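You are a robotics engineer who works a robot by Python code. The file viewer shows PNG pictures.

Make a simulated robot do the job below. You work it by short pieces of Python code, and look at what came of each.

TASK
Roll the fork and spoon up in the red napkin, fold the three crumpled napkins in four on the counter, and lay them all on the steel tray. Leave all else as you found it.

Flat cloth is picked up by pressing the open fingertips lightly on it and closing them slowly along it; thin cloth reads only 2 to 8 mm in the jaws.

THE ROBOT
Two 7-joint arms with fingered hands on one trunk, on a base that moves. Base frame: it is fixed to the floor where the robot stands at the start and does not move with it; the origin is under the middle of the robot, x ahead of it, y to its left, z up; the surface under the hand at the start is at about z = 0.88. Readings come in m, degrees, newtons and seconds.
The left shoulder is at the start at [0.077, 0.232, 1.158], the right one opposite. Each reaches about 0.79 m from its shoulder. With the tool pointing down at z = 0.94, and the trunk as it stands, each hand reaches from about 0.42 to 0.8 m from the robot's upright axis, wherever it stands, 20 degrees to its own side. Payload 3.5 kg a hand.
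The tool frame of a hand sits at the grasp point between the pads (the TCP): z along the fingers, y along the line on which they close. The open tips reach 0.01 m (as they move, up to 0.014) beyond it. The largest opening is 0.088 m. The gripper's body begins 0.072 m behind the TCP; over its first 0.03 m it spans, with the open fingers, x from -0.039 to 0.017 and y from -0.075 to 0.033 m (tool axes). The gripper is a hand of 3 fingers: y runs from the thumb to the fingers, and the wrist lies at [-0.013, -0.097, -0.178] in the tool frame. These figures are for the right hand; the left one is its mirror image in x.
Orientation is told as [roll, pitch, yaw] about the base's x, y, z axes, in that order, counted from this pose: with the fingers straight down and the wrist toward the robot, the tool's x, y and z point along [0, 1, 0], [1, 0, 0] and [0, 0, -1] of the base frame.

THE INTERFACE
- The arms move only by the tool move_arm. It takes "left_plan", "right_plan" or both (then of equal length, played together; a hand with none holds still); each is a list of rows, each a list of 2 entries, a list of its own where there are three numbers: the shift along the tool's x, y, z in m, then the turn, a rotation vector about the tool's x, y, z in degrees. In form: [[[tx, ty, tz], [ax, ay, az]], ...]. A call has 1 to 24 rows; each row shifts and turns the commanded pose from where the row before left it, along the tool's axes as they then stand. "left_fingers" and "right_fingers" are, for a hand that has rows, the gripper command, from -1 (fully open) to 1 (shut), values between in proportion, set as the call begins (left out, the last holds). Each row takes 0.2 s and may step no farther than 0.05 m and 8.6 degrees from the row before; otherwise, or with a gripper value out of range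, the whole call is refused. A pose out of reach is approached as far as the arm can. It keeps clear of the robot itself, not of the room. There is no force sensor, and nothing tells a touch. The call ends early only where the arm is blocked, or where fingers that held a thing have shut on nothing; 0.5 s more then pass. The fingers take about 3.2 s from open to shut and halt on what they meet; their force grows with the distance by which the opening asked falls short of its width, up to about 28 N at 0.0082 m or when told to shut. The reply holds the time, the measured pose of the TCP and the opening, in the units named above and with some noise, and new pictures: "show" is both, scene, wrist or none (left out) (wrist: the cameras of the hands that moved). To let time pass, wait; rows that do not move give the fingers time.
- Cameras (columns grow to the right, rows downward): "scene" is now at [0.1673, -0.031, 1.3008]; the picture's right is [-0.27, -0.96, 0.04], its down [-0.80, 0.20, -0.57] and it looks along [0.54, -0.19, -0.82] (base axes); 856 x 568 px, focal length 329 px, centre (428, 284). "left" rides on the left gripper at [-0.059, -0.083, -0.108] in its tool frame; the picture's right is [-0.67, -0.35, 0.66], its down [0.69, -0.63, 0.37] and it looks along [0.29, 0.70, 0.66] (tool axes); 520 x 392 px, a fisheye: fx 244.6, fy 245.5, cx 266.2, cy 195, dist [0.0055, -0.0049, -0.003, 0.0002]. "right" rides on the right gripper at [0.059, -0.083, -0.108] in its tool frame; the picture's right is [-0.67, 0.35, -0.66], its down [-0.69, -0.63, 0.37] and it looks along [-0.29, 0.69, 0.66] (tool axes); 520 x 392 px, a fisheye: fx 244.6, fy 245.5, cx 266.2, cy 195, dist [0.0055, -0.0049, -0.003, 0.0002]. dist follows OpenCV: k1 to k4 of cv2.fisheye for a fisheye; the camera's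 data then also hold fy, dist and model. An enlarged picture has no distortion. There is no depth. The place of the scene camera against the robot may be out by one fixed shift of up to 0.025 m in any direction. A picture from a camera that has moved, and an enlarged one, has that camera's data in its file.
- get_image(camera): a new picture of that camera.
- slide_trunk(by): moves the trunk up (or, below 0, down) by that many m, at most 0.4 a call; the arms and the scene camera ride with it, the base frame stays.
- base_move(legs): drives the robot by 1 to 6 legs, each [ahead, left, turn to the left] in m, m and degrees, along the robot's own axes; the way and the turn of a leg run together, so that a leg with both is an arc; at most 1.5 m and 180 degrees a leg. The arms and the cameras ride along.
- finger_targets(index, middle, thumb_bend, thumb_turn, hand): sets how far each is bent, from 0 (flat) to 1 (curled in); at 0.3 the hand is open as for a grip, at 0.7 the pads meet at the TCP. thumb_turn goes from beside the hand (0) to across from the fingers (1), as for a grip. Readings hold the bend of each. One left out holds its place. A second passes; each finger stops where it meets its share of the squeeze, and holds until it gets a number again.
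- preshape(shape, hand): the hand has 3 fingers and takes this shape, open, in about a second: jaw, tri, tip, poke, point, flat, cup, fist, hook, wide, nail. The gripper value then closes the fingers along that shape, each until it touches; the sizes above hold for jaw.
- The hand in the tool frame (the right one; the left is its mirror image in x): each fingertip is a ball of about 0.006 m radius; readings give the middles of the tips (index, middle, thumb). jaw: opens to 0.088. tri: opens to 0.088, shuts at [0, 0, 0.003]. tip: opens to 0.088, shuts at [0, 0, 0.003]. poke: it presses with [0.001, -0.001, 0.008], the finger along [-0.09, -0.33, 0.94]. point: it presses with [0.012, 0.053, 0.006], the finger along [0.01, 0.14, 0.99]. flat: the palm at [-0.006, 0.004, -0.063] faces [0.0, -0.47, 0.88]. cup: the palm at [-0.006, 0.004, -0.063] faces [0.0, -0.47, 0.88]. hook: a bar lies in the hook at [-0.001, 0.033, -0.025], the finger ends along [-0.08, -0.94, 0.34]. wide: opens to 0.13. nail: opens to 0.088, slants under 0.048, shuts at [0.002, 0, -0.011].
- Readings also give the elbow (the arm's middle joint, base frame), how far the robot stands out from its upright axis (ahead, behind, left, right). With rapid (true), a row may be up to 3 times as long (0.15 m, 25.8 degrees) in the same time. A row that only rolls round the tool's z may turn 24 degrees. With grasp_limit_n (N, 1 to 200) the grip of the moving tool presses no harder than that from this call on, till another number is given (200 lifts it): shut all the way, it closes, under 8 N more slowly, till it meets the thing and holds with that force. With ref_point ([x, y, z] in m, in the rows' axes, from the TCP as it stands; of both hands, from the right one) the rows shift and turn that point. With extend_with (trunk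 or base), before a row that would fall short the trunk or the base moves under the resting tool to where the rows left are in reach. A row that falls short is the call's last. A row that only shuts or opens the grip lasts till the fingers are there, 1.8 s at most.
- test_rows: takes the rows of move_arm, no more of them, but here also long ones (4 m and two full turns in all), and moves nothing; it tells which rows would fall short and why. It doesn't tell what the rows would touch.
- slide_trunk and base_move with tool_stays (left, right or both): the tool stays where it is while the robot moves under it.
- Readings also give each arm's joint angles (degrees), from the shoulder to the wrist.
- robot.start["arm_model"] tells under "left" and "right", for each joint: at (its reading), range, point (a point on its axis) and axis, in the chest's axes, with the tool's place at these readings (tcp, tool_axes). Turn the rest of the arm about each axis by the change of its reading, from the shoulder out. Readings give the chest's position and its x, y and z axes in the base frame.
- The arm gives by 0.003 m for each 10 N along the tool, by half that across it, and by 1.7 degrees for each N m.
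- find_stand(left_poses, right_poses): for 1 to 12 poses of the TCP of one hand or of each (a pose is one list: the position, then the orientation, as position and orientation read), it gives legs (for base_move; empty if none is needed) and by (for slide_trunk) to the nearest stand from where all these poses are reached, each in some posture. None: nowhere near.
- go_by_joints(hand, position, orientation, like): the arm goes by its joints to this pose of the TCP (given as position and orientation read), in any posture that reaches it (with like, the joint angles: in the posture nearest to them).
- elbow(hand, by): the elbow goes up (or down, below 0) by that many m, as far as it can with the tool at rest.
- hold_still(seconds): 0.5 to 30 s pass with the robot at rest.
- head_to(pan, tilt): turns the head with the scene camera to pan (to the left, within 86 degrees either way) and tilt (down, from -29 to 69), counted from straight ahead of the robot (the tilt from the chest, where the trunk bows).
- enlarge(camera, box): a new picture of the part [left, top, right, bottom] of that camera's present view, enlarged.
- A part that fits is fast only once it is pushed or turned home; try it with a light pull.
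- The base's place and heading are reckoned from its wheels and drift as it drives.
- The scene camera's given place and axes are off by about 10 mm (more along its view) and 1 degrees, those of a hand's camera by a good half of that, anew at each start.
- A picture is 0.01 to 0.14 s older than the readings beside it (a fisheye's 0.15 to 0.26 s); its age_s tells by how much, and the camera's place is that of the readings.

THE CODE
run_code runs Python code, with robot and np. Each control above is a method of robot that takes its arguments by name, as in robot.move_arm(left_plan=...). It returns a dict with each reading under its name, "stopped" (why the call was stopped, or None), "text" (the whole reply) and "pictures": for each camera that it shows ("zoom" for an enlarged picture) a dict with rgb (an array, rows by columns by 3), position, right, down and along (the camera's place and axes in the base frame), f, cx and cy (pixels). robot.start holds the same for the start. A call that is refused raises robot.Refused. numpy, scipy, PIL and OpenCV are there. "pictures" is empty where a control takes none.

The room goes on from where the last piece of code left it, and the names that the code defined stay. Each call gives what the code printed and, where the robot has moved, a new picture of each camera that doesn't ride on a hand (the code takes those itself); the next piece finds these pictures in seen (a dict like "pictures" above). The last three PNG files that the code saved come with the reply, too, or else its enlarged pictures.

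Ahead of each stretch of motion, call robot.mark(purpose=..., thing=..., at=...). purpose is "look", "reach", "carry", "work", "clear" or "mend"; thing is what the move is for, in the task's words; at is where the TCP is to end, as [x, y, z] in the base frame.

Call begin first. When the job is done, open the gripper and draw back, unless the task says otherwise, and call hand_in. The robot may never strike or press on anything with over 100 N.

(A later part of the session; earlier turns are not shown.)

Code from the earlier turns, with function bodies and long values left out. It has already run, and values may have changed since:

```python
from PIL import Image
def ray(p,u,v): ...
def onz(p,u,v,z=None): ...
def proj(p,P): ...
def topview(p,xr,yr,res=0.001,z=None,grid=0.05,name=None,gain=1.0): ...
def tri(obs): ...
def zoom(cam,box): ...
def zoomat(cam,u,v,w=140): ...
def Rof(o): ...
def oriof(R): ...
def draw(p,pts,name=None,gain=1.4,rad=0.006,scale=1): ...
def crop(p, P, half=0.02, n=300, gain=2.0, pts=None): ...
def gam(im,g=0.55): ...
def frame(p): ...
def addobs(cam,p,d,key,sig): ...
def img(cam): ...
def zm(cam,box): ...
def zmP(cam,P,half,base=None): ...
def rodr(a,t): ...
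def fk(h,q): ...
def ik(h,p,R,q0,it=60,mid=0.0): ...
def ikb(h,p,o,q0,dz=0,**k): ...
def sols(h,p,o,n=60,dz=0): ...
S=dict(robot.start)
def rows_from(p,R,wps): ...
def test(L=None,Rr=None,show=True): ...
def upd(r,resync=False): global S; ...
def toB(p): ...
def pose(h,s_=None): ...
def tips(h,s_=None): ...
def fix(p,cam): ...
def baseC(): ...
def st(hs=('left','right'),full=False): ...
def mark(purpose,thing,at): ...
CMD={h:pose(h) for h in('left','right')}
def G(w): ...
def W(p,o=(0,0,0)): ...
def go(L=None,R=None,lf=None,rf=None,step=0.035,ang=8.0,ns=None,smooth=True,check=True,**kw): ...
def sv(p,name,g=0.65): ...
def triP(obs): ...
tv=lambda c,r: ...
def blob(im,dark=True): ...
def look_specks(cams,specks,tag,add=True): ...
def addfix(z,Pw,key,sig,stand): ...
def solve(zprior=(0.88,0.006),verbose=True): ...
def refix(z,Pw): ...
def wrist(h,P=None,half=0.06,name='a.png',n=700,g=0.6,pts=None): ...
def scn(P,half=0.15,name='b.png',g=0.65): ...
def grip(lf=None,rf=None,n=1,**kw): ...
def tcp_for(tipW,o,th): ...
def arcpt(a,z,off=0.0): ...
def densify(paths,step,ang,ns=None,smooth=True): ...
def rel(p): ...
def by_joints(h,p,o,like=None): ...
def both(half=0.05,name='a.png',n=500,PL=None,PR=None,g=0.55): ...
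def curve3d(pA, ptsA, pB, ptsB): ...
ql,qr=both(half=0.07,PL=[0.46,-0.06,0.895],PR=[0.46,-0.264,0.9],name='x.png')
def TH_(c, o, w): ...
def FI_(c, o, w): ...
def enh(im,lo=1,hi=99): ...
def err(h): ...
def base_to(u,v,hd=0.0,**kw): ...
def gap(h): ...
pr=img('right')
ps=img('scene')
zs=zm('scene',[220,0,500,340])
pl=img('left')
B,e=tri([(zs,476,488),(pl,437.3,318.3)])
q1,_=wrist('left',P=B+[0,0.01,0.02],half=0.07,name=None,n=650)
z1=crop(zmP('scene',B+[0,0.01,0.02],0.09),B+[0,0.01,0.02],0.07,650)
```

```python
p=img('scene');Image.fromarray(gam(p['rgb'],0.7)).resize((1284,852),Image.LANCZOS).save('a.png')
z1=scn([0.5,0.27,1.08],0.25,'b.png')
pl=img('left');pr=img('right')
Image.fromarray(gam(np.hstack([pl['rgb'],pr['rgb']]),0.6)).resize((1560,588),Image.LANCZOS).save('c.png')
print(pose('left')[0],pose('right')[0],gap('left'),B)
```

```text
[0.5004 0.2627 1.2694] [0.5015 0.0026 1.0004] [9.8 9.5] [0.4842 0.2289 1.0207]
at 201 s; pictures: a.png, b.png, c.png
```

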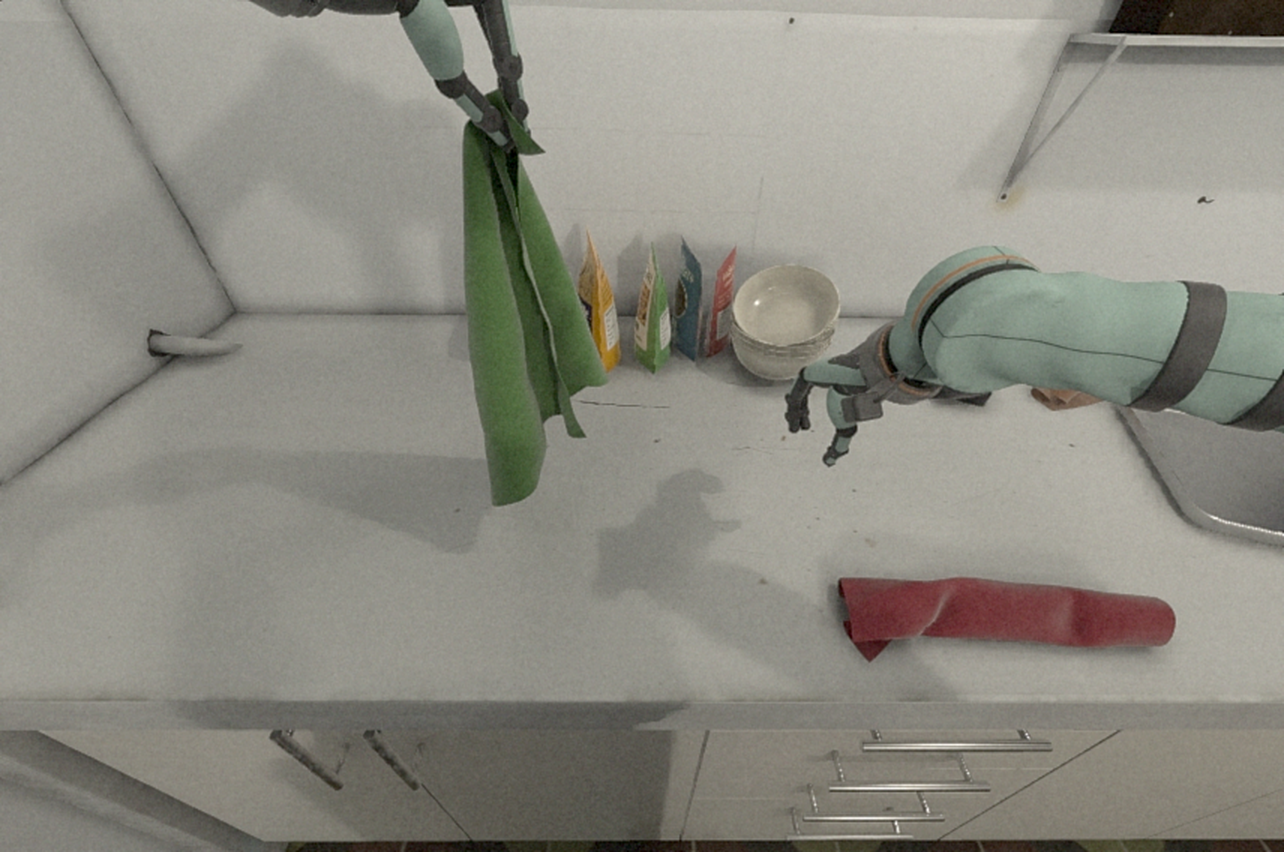

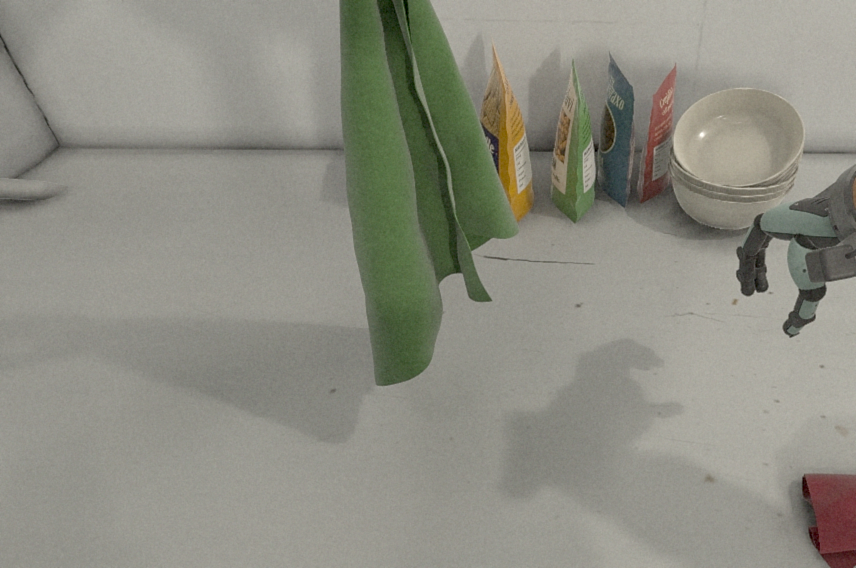

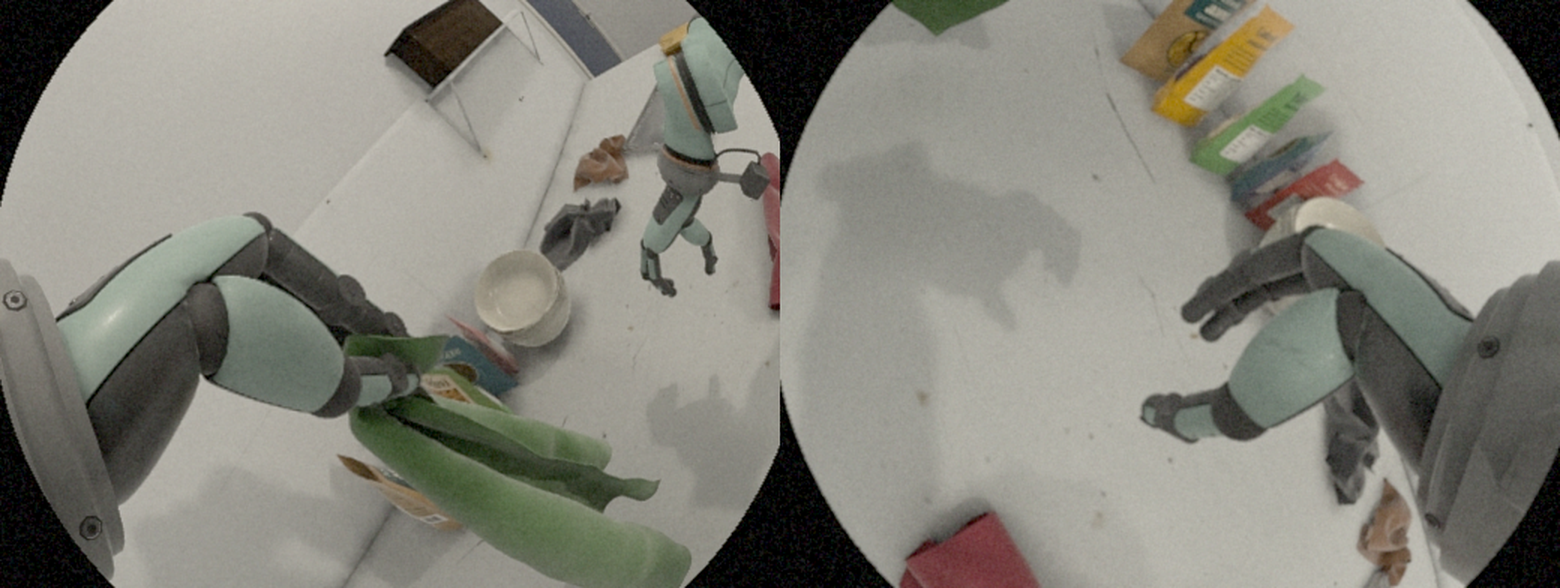

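```python
Pc=B+[0,0.0,0.03]
zs=crop(zmP('scene',Pc,0.08),Pc,0.08,700)
ql=crop(zmP('left',Pc,0.08),Pc,0.08,700)
Image.fromarray(np.hstack([gam(zs['rgb'],0.55),gam(ql['rgb'],0.55)])).save('a.png')
print(proj(zs,B),proj(ql,B),zs['position'],ql['position'])
```

```text
[358.3413 449.1341] [391.5579 378.4731] [0.1338 0.1754 1.3266] [0.373  0.2922 1.3288]
at 201 s; pictures: a.png
```

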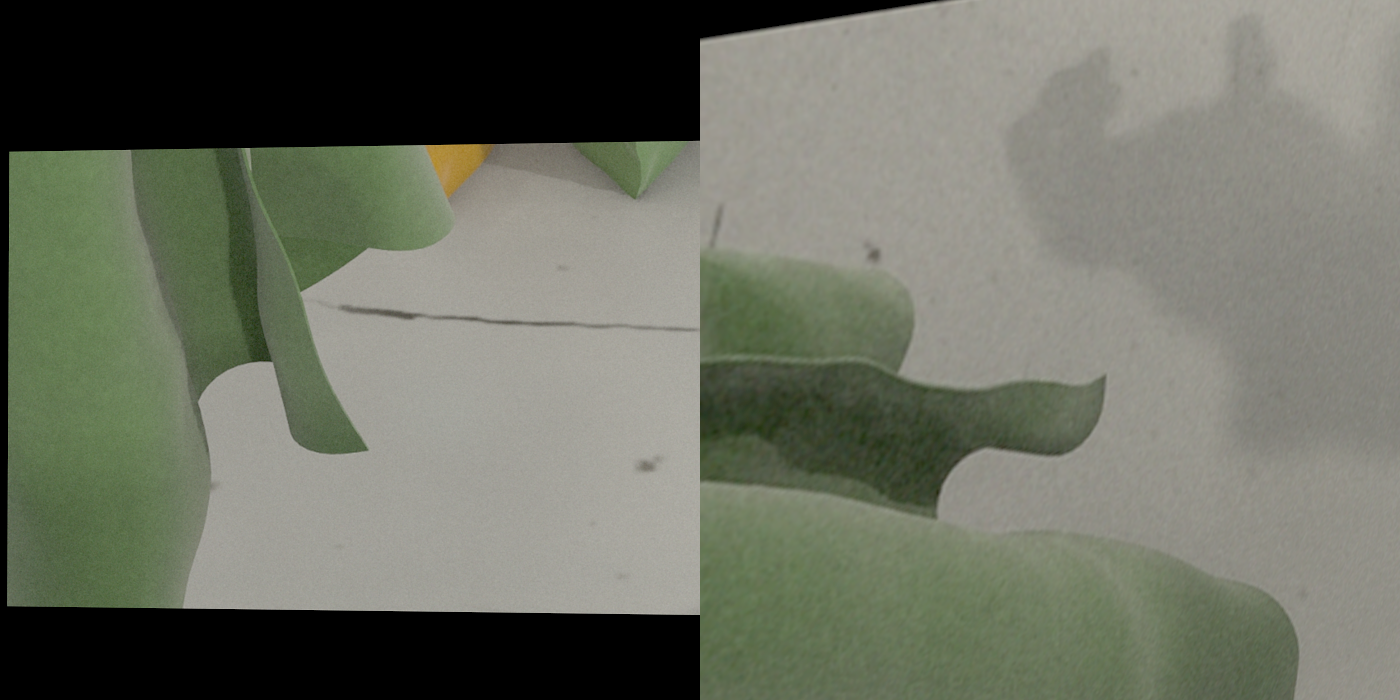

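```python
print(tri([(zs,368,450),(ql,405,375)]))
# vertical edge
eS=[(368,450),(350,421),(330,385),(315,340),(300,292),(280,240),(262,200),(250,170)]
eL=[(405,375),(380,384),(330,381),(290,388),(250,388),(200,375),(150,360),(80,358),(0,365)]
print(curve3d(zs,eS,ql,eL))
bS=[(345,453),(320,454),(300,446),(290,430),(280,395),(272,362),(245,362),(220,373),(200,400)]
bL=[(405,375),(403,410),(388,442),(360,455),(320,452),(290,448),(262,458),(242,485),(237,518)]
print(curve3d(zs,bS,ql,bL))
print(tri([(zs,452,225),(ql,212,310)]))
for o in ([90,0,0],[100,0,0],[80,0,0],[90,0,15],[90,0,-15]):
    print(o,test(None,[W([0.5,0.12,1.03],np.array(o)*0.7),W([0.49,0.19,1.04],o),W([0.49,0.25,1.04],o)]))
```

```text
(array([0.4807, 0.2271, 1.0227]), array([0.0012, 0.0012]))
[[0.4956 0.2283 1.0104 0.    ]
 [0.4895 0.2312 1.0248 0.    ]
 [0.4841 0.2343 1.0403 0.    ]
 [0.4845 0.2368 1.0532 0.    ]
 [0.4904 0.2402 1.0625 0.    ]
 [0.4909 0.2436 1.0765 0.    ]
 [0.4884 0.2462 1.089  0.    ]
 [0.4864 0.2477 1.098  0.    ]]
[[0.4796 0.2314 1.0234 0.    ]
 [0.4794 0.2373 1.0231 0.    ]
 [0.4806 0.2421 1.0245 0.    ]
 [0.4782 0.2436 1.0315 0.    ]
 [0.4718 0.2437 1.0473 0.    ]
 [0.4661 0.2435 1.0613 0.    ]
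 [0.4695 0.2503 1.0586 0.    ]
 [0.5241 0.2677 1.0124 0.0036]
 [0.5251 0.2704 1.0051 0.0116]]
(array([0.5235, 0.2141, 1.0535]), array([0.0074, 0.0074]))
ok
[90, 0, 0] True
ok
[100, 0, 0] True
ok
[80, 0, 0] True
ok
[90, 0, 15] True
ok
[90, 0, -15] True
at 201 s; pictures: scene
```

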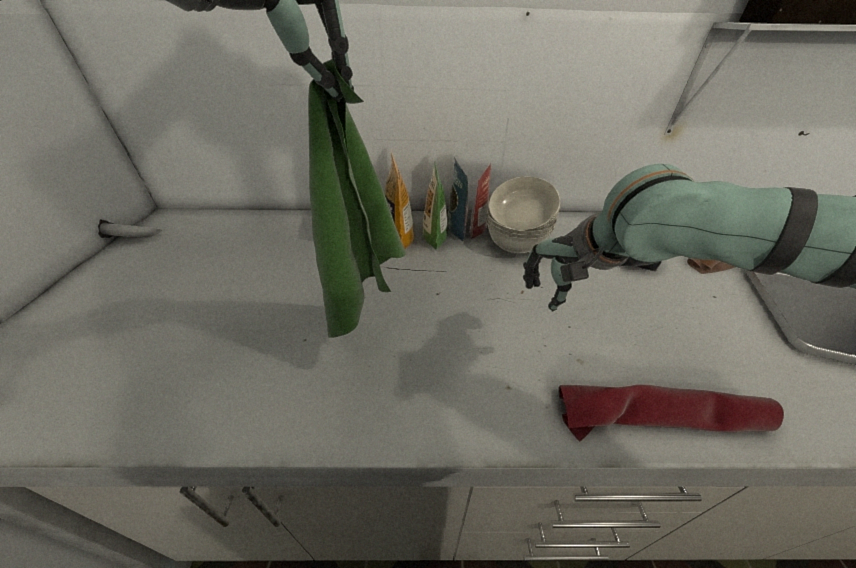

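```python
mark('reach','green napkin (second corner)',[0.485,0.25,1.04])
r=go(R=[W([0.49,0.10,1.025],[55,0,8]),W([0.485,0.18,1.035],[90,0,0])],rf=G(0.05))
st('R',True)
Pc=B+[0,0.0,0.02]
qr=crop(zmP('right',Pc,0.09),Pc,0.08,700)
ql=crop(zmP('left',Pc,0.08),Pc,0.08,700)
zs=crop(zmP('scene',Pc,0.12),Pc,0.08,700)
Image.fromarray(np.hstack([gam(zs['rgb'],0.55),gam(ql['rgb'],0.55),gam(qr['rgb'],0.55)])).save('a.png')
print(proj(zs,B),proj(ql,B),proj(qr,B),qr['position'])
```

```text
Traceback (most recent call last):
  File "code99", line 3, in <module>
    st('R',True)
    ~~^^^^^^^^^^
  File "code13", line 19, in st
    p,R=pose(h);print(h,p,oriof(R).round(1),'w',S[h+'_grip_width'],'err',((p-CMD[h][0])*1000).round(1),'bend',S[h+'_bend'],*(['q',S[h+'_joint angles'],'el',(RC.T@S[h+'_elbow']).round(2)] if full else []))
        ~~~~^^^
  File "code13", line 6, in pose
    s_=s_ or S; return RC.T@np.array(s_[h+'_position'],float),RC.T@Rof(s_[h+'_orientation'])
                                     ~~^^^^^^^^^^^^^^^
KeyError: 'R_position'
at 204 s; pictures: scene
```

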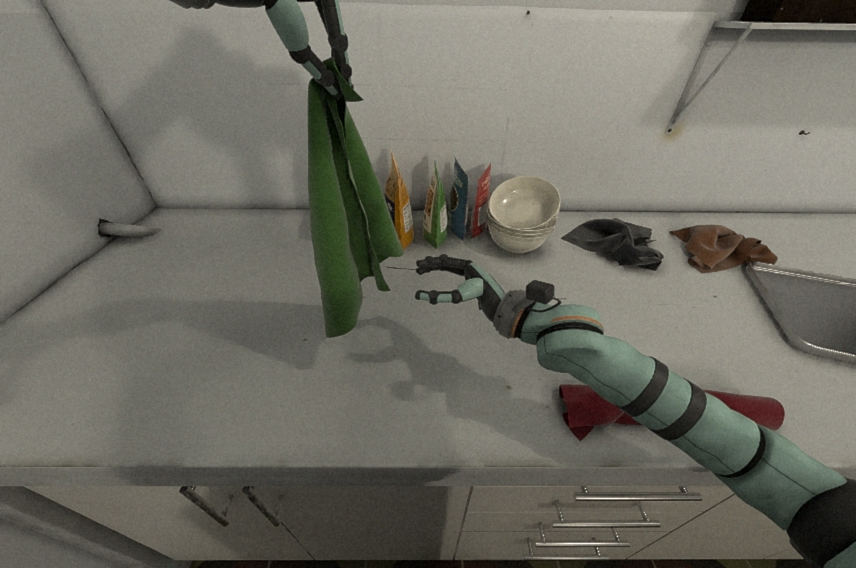

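```python
st(['right'],True)
Pc=B+[0,0.0,0.02]
qr=crop(zmP('right',Pc,0.1),Pc,0.08,700)
ql=crop(zmP('left',Pc,0.08),Pc,0.08,700)
zs=crop(zmP('scene',Pc,0.12),Pc,0.08,700)
Image.fromarray(np.hstack([gam(zs['rgb'],0.55),gam(ql['rgb'],0.55),gam(qr['rgb'],0.55)])).save('a.png')
print(proj(zs,B),proj(ql,B),proj(qr,B),qr['position'])
```

```text
right [0.4866 0.1829 1.0353] [90.  -0.1  0.2] w 0.0484 err [1.6 2.9 0.3] bend [0.47, 0.47, 0.5, 1.0] q [46.3, 40.0, -38.9, 107.6, 47.7, -18.3, 107.3] el [ 0.21 -0.22  0.96]
t 204.2 base (array([-0.0513,  0.1722]), -0.29999999999999893) chestz 1.1389
[355.5331 416.1136] [377.7745 368.8998] [409.3187 404.0949] [0.3973 0.0702 1.1013]
at 204 s; pictures: none, as the robot has not moved
```

View a.png

```text
The path a.png is not an absolute path, it should start with `/`. Maybe you meant /a.png?
```

```python
import os
print(os.getcwd(), os.path.getsize('a.png'))
Image.fromarray(np.hstack([gam(zs['rgb'],0.55),gam(ql['rgb'],0.55)])).save('b.png')
Image.fromarray(gam(qr['rgb'],0.55)).save('c.png')
```

```text
/workdir/runs/start0 1542983
at 204 s; pictures: b.png, c.png
```

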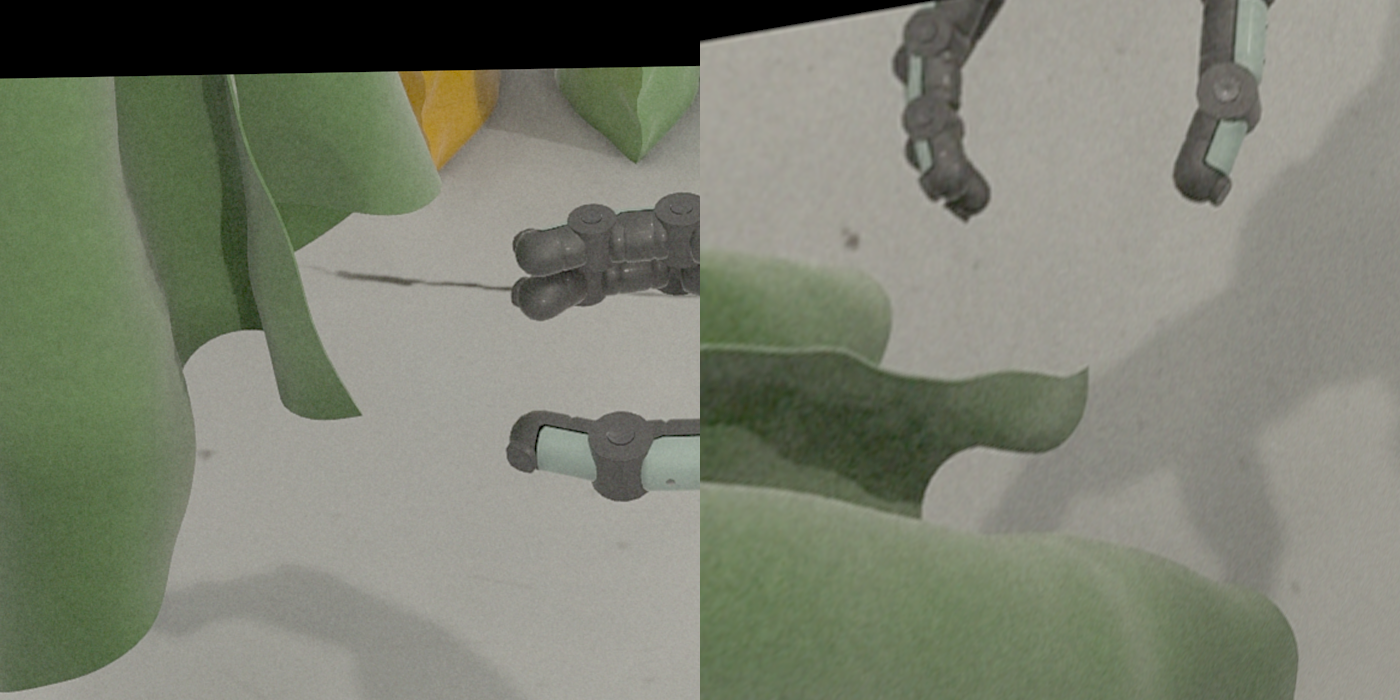

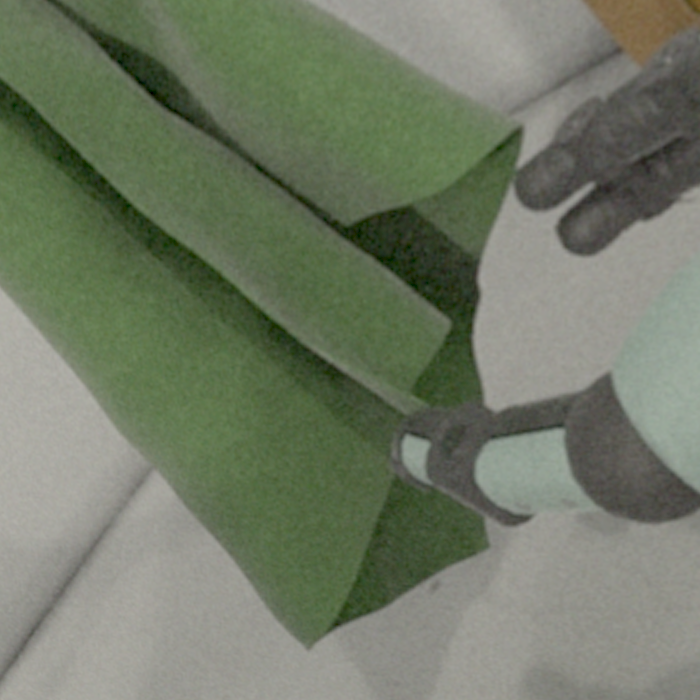

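```python
eS=[(361,415),(345,392),(325,360),(310,315),(295,255),(278,210),(255,165),(238,120),(232,78)]
eR=[(440,425),(420,412),(360,378),(300,335),(240,282),(180,240),(130,200),(60,128),(0,75)]
print(curve3d(zs,eS,qr,eR))
eL=[(388,367),(365,378),(310,373),(270,380),(230,378),(180,367),(140,350),(80,348),(0,350)]
print(curve3d(ql,eL,qr,eR))
print('fold bottom',tri([(qr,450,325),(zs,258,330)]),tri([(qr,450,325),(ql,222,517)]))
bR=[(420,412),(412,392),(430,362),(450,325)]
print(curve3d(zs,[(340,418),(315,418),(295,412),(283,402),(272,365),(263,332)],qr,bR))
print('back fold',tri([(qr,522,128),(zs,440,190)]),tri([(qr,345,225),(zs,352,214)]))
print('low',onz(qr,310,650),onz(qr,488,547))
```

```text
[[0.4827 0.2273 1.0224 0.    ]
 [0.4826 0.2306 1.0294 0.    ]
 [0.4829 0.2346 1.0386 0.    ]
 [0.4827 0.2371 1.0518 0.0002]
 [0.4837 0.2393 1.0678 0.0002]
 [0.4833 0.2419 1.0803 0.    ]
 [0.4844 0.246  1.0911 0.    ]
 [0.4858 0.2488 1.1016 0.    ]
 [0.4868 0.2492 1.1114 0.    ]]
[[0.4843 0.2267 1.013  0.    ]
 [0.4834 0.2332 1.0307 0.    ]
 [0.4837 0.2392 1.0636 0.    ]
 [0.4845 0.2447 1.0819 0.    ]
 [0.4851 0.2479 1.0986 0.0002]
 [0.4873 0.2495 1.1148 0.    ]
 [0.4877 0.2497 1.1289 0.    ]
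 [0.4916 0.2529 1.137  0.005 ]
 [0.4983 0.2576 1.1412 0.015 ]]
fold bottom (array([0.5311, 0.2598, 1.0072]), array([0.0013, 0.0013])) (array([0.5313, 0.2652, 1.0029]), array([0.0025, 0.0025]))
[[0.488  0.2332 1.0167 0.    ]
 [0.4917 0.2399 1.0132 0.    ]
 [0.4955 0.2453 1.0118 0.    ]
 [0.4993 0.2488 1.0116 0.    ]
 [0.5168 0.254  1.0089 0.    ]
 [0.5297 0.2582 1.0079 0.0022]]
back fold (array([0.5538, 0.2122, 1.039 ]), array([0.0016, 0.0016])) (array([0.5096, 0.2299, 1.0592]), array([0.0012, 0.0012]))
low [0.4669 0.4632 0.881 ] [0.5319 0.3655 0.881 ]
at 204 s; pictures: none, as the robot has not moved
```

```python
for z in (1.06,1.035,1.01):
    print(z,'scene',[onz(zs,*a,z=z)[:2].round(3) for a in [(150,290),(180,360),(195,440),(185,530)]])
    print(z,'left',[onz(ql,*a,z=z)[:2].round(3) for a in [(130,495),(220,518),(330,535),(430,545),(520,580)]])
    print(z,'right',[onz(qr,*a,z=z)[:2].round(3) for a in [(0,270),(100,400),(200,510),(310,648)]])
print(tri([(qr,310,648),(ql,596,660)]))
for y in (-25,-35,-45):
    o=[90,0,y];c=np.array([0.497,0.249,1.034]);zt=Rof(o)[:,2]
    print(y,test(None,[W(c-0.04*zt,o),W(c,o)]))
```

```text
1.06 scene [array([0.481, 0.272]), array([0.456, 0.261]), array([0.431, 0.254]), array([0.405, 0.252])]
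1.06 left [array([0.524, 0.268]), array([0.502, 0.271]), array([0.476, 0.273]), array([0.455, 0.273]), array([0.436, 0.278])]
1.06 right [array([ 0.031, -1.093]), array([0.473, 0.352]), array([0.427, 0.196]), array([0.411, 0.144])]
1.035 scene [array([0.514, 0.281]), array([0.487, 0.269]), array([0.459, 0.261]), array([0.43 , 0.259])]
1.035 left [array([0.538, 0.265]), array([0.514, 0.269]), array([0.486, 0.271]), array([0.462, 0.271]), array([0.441, 0.277])]
1.035 right [array([-0.19 , -1.797]), array([0.518, 0.523]), array([0.445, 0.272]), array([0.419, 0.189])]
1.01 scene [array([0.546, 0.291]), array([0.517, 0.278]), array([0.487, 0.269]), array([0.456, 0.266])]
1.01 left [array([0.553, 0.263]), array([0.526, 0.267]), array([0.496, 0.269]), array([0.47 , 0.269]), array([0.447, 0.275])]
1.01 right [array([-0.412, -2.5  ]), array([0.564, 0.694]), array([0.463, 0.349]), array([0.427, 0.234])]
(array([0.4355, 0.2912, 0.9775]), array([0.0015, 0.0015]))
ok
-25 True
ok
-35 True
ok
-45 True
at 204 s; pictures: scene
```

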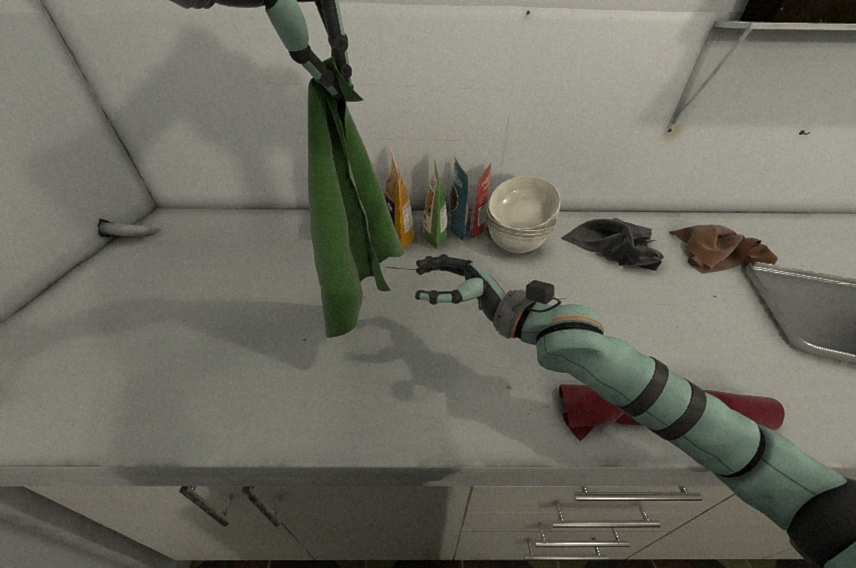

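```python
o=[90,0,-30];c=np.array([0.498,0.247,1.036]);zt=Rof(o)[:,2];e=err('right')
r=go(R=[W(c-0.04*zt-e,o),W(c-e,o)],rf=G(0.032),ns=[5,4])
st(['right'],True)
Pc=c
qr=crop(zmP('right',Pc,0.07),Pc,0.06,600)
ql=crop(zmP('left',Pc,0.08),Pc,0.06,600)
Image.fromarray(np.hstack([gam(ql['rgb'],0.55),gam(qr['rgb'],0.55)])).save('b.png')
```

```text
right [0.4987 0.2467 1.0355] [ 89.7  -0.1 -30. ] w 0.032 err [ 2.3  2.7 -0.2] bend [0.55, 0.56, 0.54, 1.0] q [36.7, 4.1, -33.2, 109.0, -7.7, -54.3, 139.2] el [ 0.17 -0.05  0.88]
t 206.9 base (array([-0.0513,  0.1722]), -0.29999999999999893) chestz 1.1393
at 207 s; pictures: scene, b.png
```

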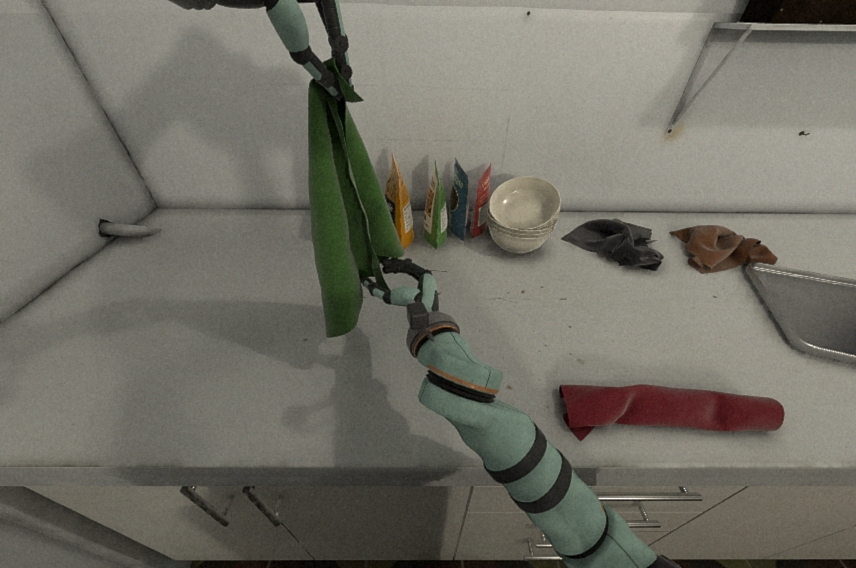

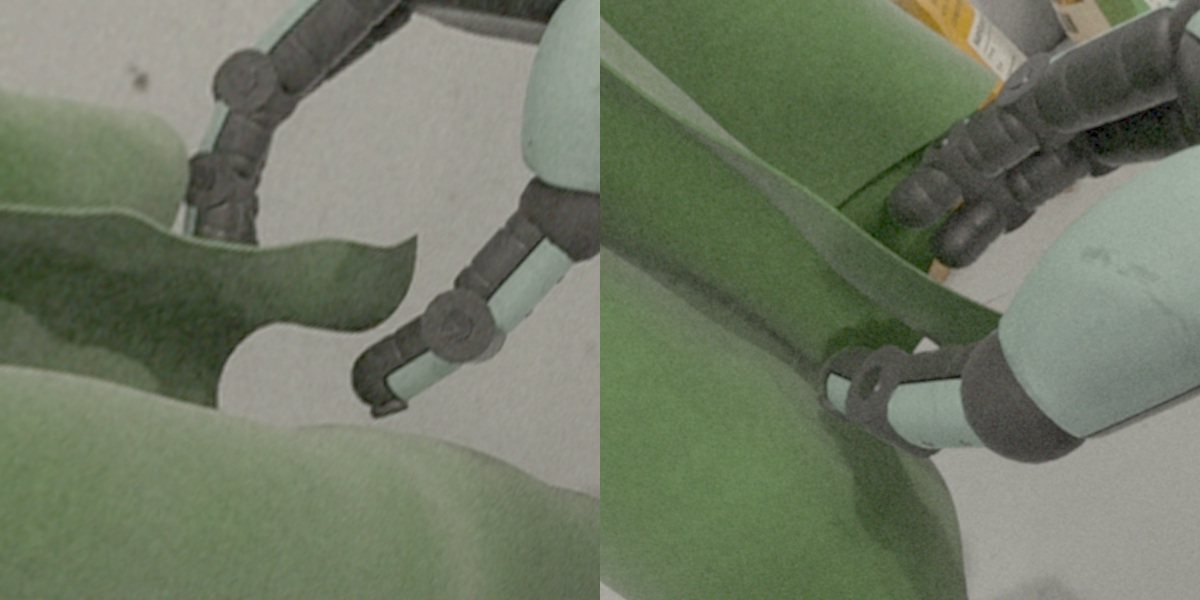

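```python
r=grip(rf=1,grasp_limit_n=15)
print(gap('right'),S['right_grip_width'])
qr=crop(zmP('right',Pc,0.07),Pc,0.06,600)
ql=crop(zmP('left',Pc,0.08),Pc,0.06,600)
Image.fromarray(np.hstack([gam(ql['rgb'],0.55),gam(qr['rgb'],0.55)])).save('c.png')
q,_=wrist('left',half=0.06,name='a.png')
```

```text
[11.1 10.8] 0.0
at 210 s; pictures: scene, c.png, a.png
```

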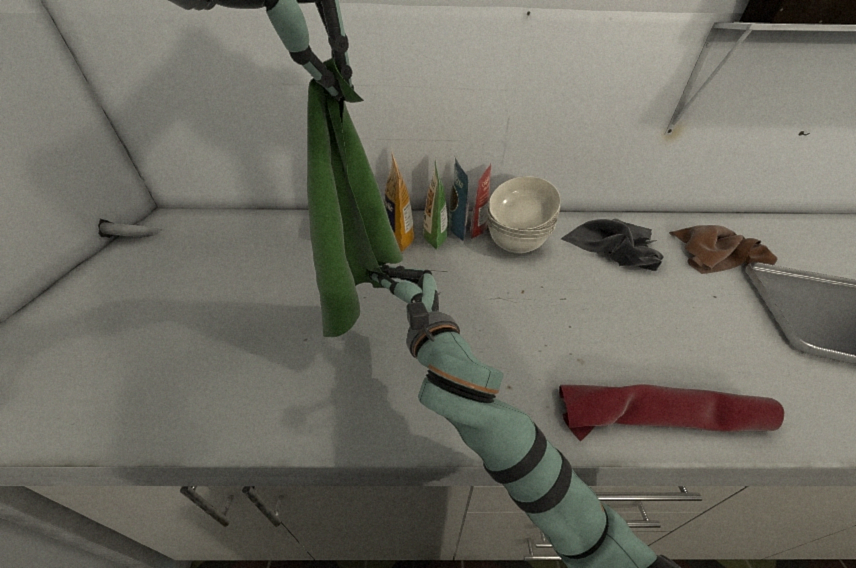

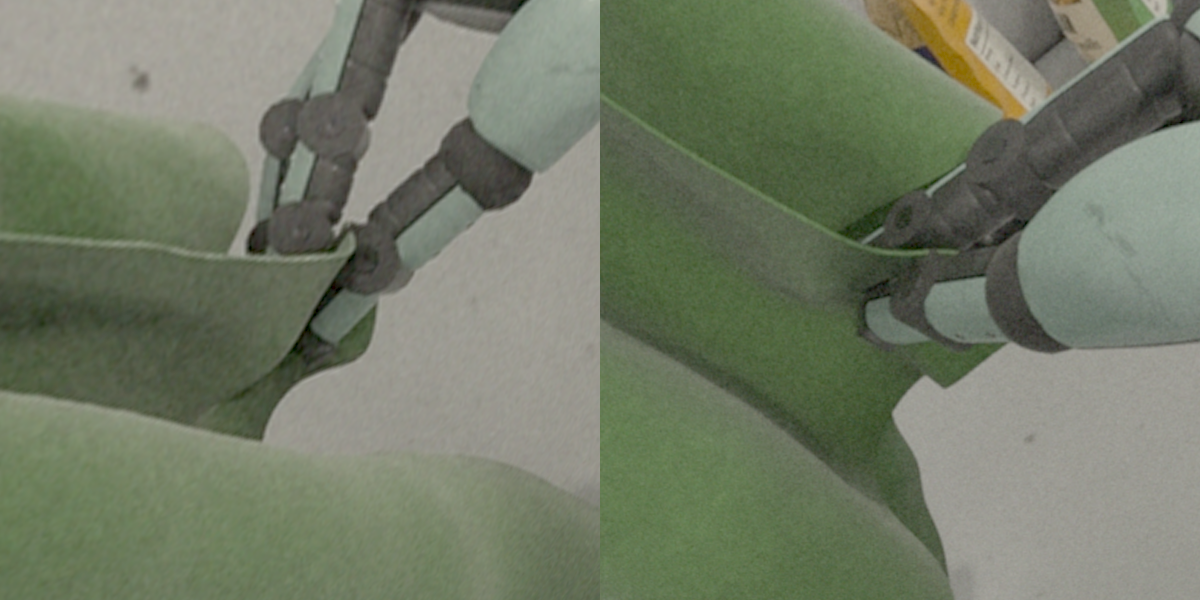

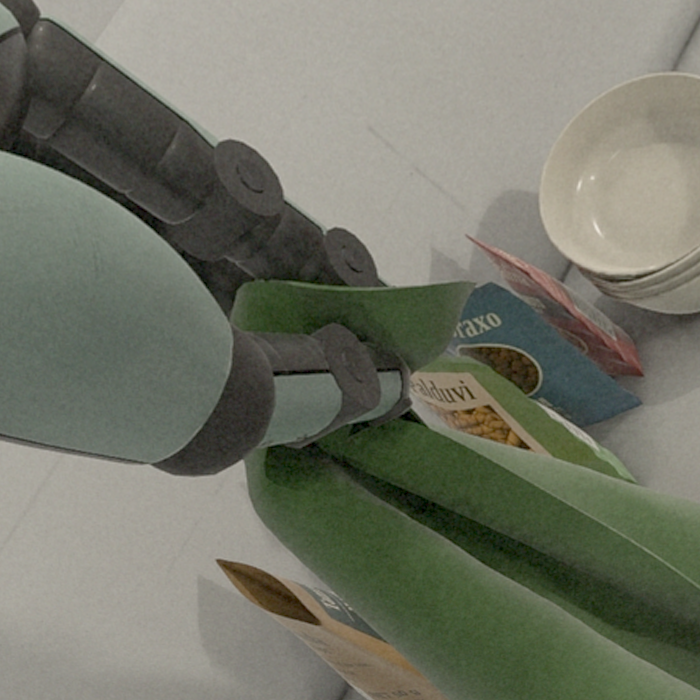

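```python
mark('work','green napkin (spread out)',[0.53,0.07,1.22])
L=[];R=[]
for s in (0.25,0.5,0.75,1.0):
    pl_=np.array([0.5,0.26,1.27])*(1-s)+np.array([0.53,0.30,1.22])*s
    ph=np.radians(4+86*s)
    L.append(W(pl_,np.array([0,-25,-40])*(1-s)+np.array([-60,0,0])*s))
    R.append(W(pl_+0.228*np.array([0,-np.sin(ph),-np.cos(ph)]),np.array([90,0,-30])*(1-s)+np.array([15,0,0])*s))
print(test(L,R))
r=go(L=L,R=R,ns=[4,4,4,4])
st(['left','right'],True);print(gap('left'),gap('right'))
scn([0.53,0.18,1.1],0.28,'b.png');ql,qr=both(0.07,'c.png')
```

```text
ok
True
left [0.5305 0.3032 1.2197] [-60.5   0.1   0.2] w 0.0 err [ 0.5  3.2 -0.3] bend [0.71, 0.71, 0.7, 1.0] q [84.8, 73.0, -47.3, 96.4, 117.5, -51.1, 79.7] el [0.22 0.63 1.2 ]
right [0.5316 0.0758 1.2206] [14.7  0.1  0.3] w 0.0 err [1.6 3.8 0.6] bend [0.7, 0.7, 0.7, 1.0] q [98.4, 45.7, -36.7, 83.3, 108.8, -119.4, 96.9] el [ 0.3  -0.17  1.21]
t 214.2 base (array([-0.0513,  0.1722]), -0.29999999999999893) chestz 1.1412
[9.1 7.7] [10.1  7.7]
at 215 s; pictures: scene, b.png, c.png
```

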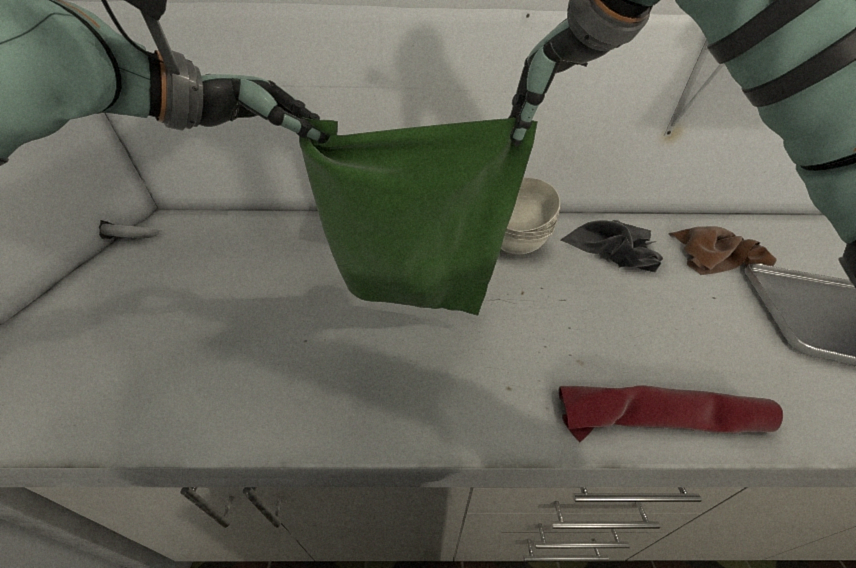

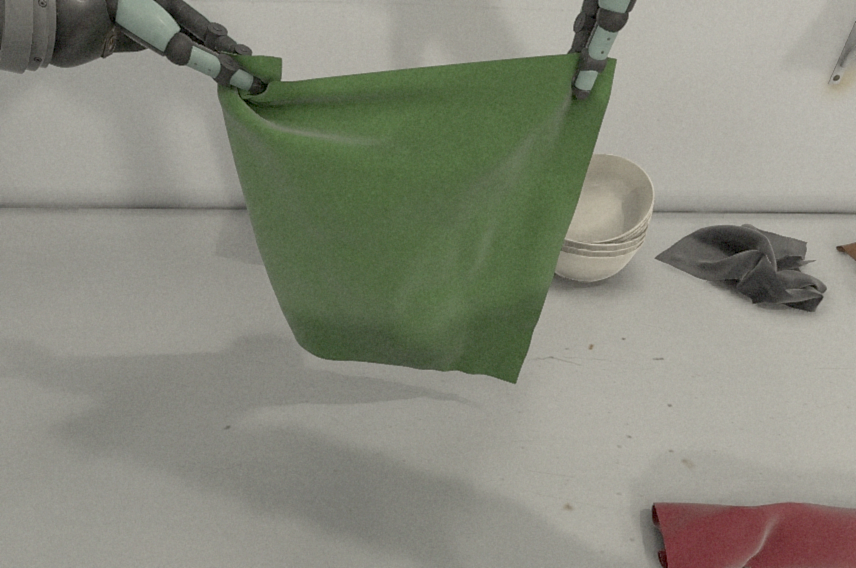

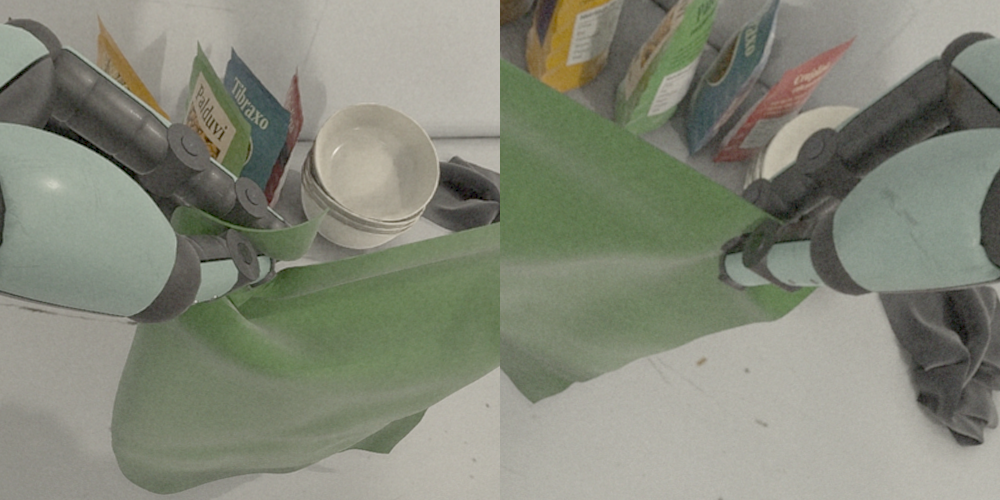

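```python
PL=pose('left')[0]
zs=crop(zmP('scene',PL,0.09),PL,0.06,700)
qr=crop(zmP('right',PL,0.09),PL,0.06,700)
Image.fromarray(np.hstack([gam(zs['rgb'],0.5),gam(qr['rgb'],0.5)])).save('a.png')
pl=img('left');pr=img('right')
Image.fromarray(gam(np.hstack([pl['rgb'],pr['rgb']]),0.6)).resize((1560,588),Image.LANCZOS).save('b.png')
```

```text
at 217 s; pictures: a.png, b.png
```

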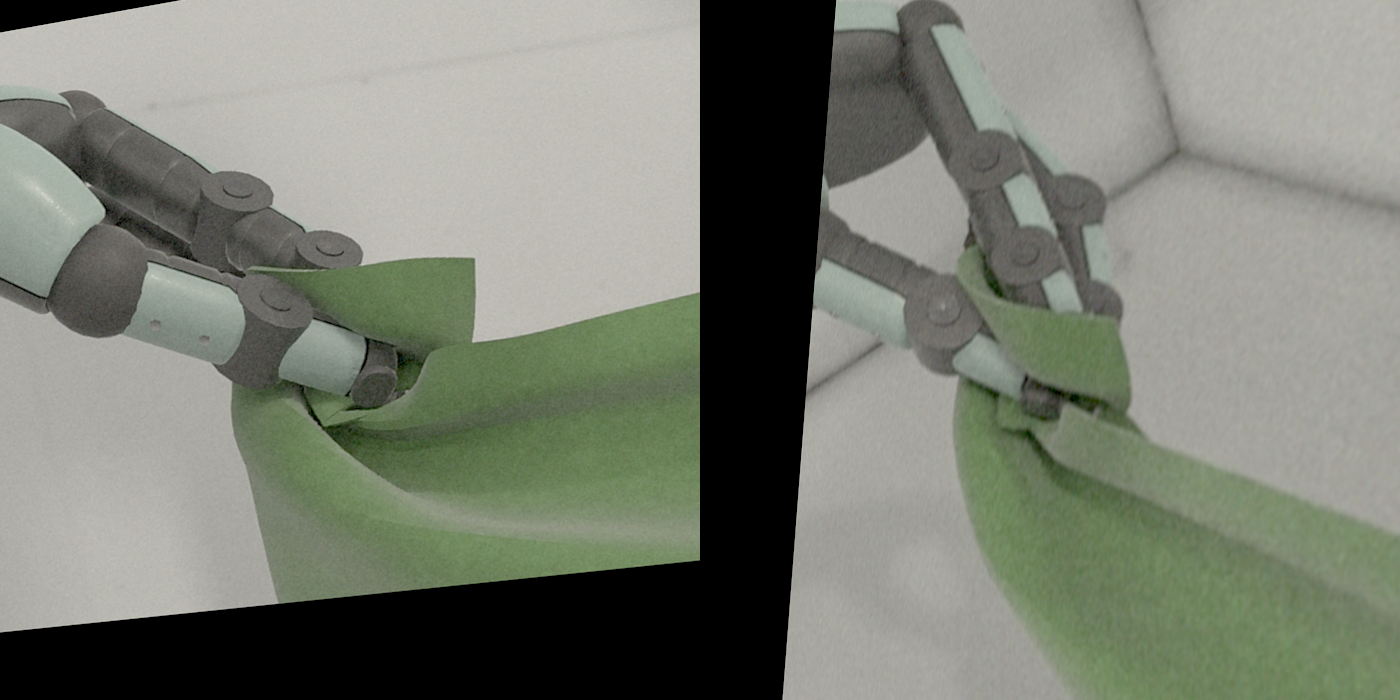

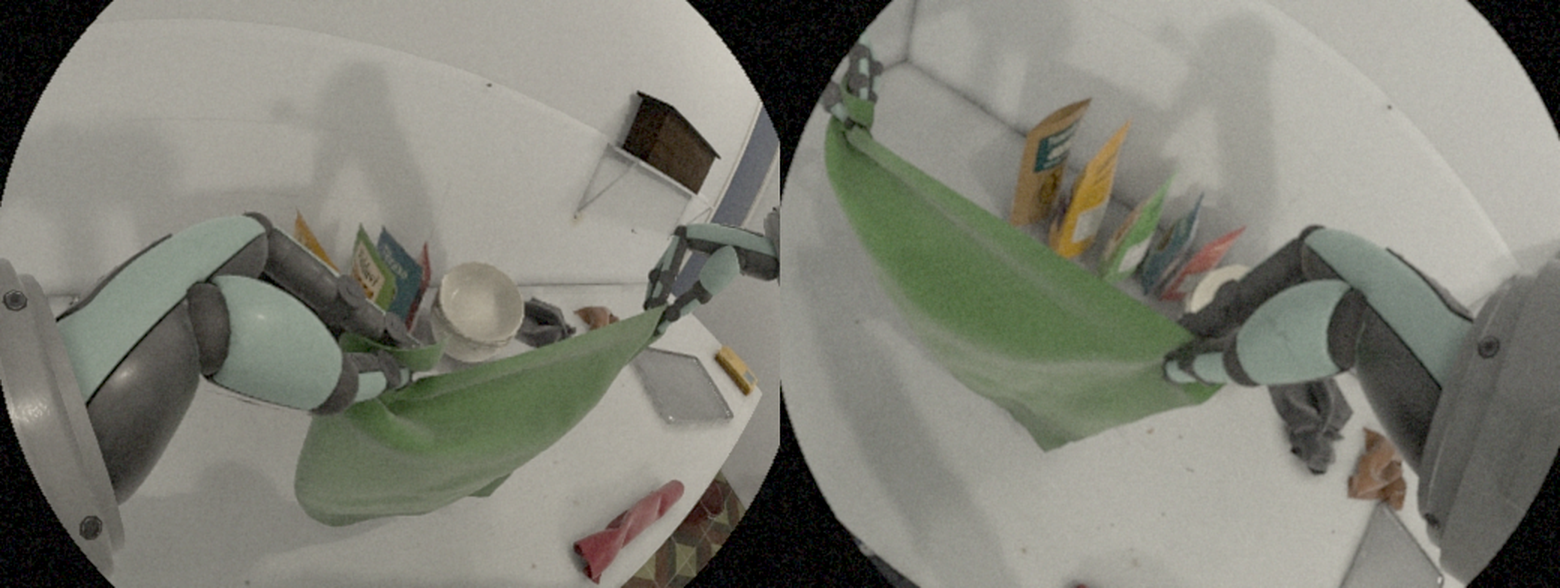

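```python
mark('mend','green napkin (bunched corner)',[0.50,0.24,1.05])
L=[];R=[]
for s in (1/3,2/3,1.0):
    pr_=np.array([0.53,0.072,1.22])*(1-s)+np.array([0.52,0.11,1.28])*s
    ph=np.radians(90-74*s)
    R.append(W(pr_,np.array([15,0,0])*(1-s)+np.array([-10,-15,10])*s))
    L.append(W(pr_+0.222*np.array([-0.1*s,np.sin(ph),-np.cos(ph)]),np.array([-60,0,0])*(1-s)+np.array([-90,0,10])*s))
print(test(L,R))
r=go(L=L,R=R,ns=[3,3,3])
r=grip(lf=G(0.05))
p0=CMD['left'][0]
r=go(L=[W([0.485,0.255,1.045],[-90,0,10])],ns=[4])
st(['left','right'],True);print(gap('right'))
Pc=np.array([0.5,0.16,1.06])
zs=scn([0.52,0.15,1.1],0.25,'a.png')
ql=crop(zmP('left',Pc,0.1),Pc,0.1,700)
qr=crop(zmP('right',Pc,0.12),Pc,0.1,700)
Image.fromarray(np.hstack([gam(ql['rgb'],0.55),gam(qr['rgb'],0.55)])).save('b.png')
```

```text
ok
True
left [0.4853 0.2586 1.0452] [-90.3   0.   10.2] w 0.0502 err [0.3 3.6 0.2] bend [0.47, 0.47, 0.47, 1.0] q [34.8, 50.4, -28.1, 117.2, 37.7, -20.8, 121.2] el [0.16 0.62 0.97]
right [0.5222 0.1131 1.2806] [-10.1 -15.1   9.8] w 0.0 err [2.2 3.1 0.6] bend [0.7, 0.7, 0.7, 1.0] q [110.7, 38.6, -43.2, 83.7, 98.4, -128.6, 89.4] el [ 0.3  -0.11  1.26]
t 221.8 base (array([-0.0513,  0.1722]), -0.29999999999999893) chestz 1.1388
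[10.1  7.7]
at 223 s; pictures: scene, a.png, b.png
```

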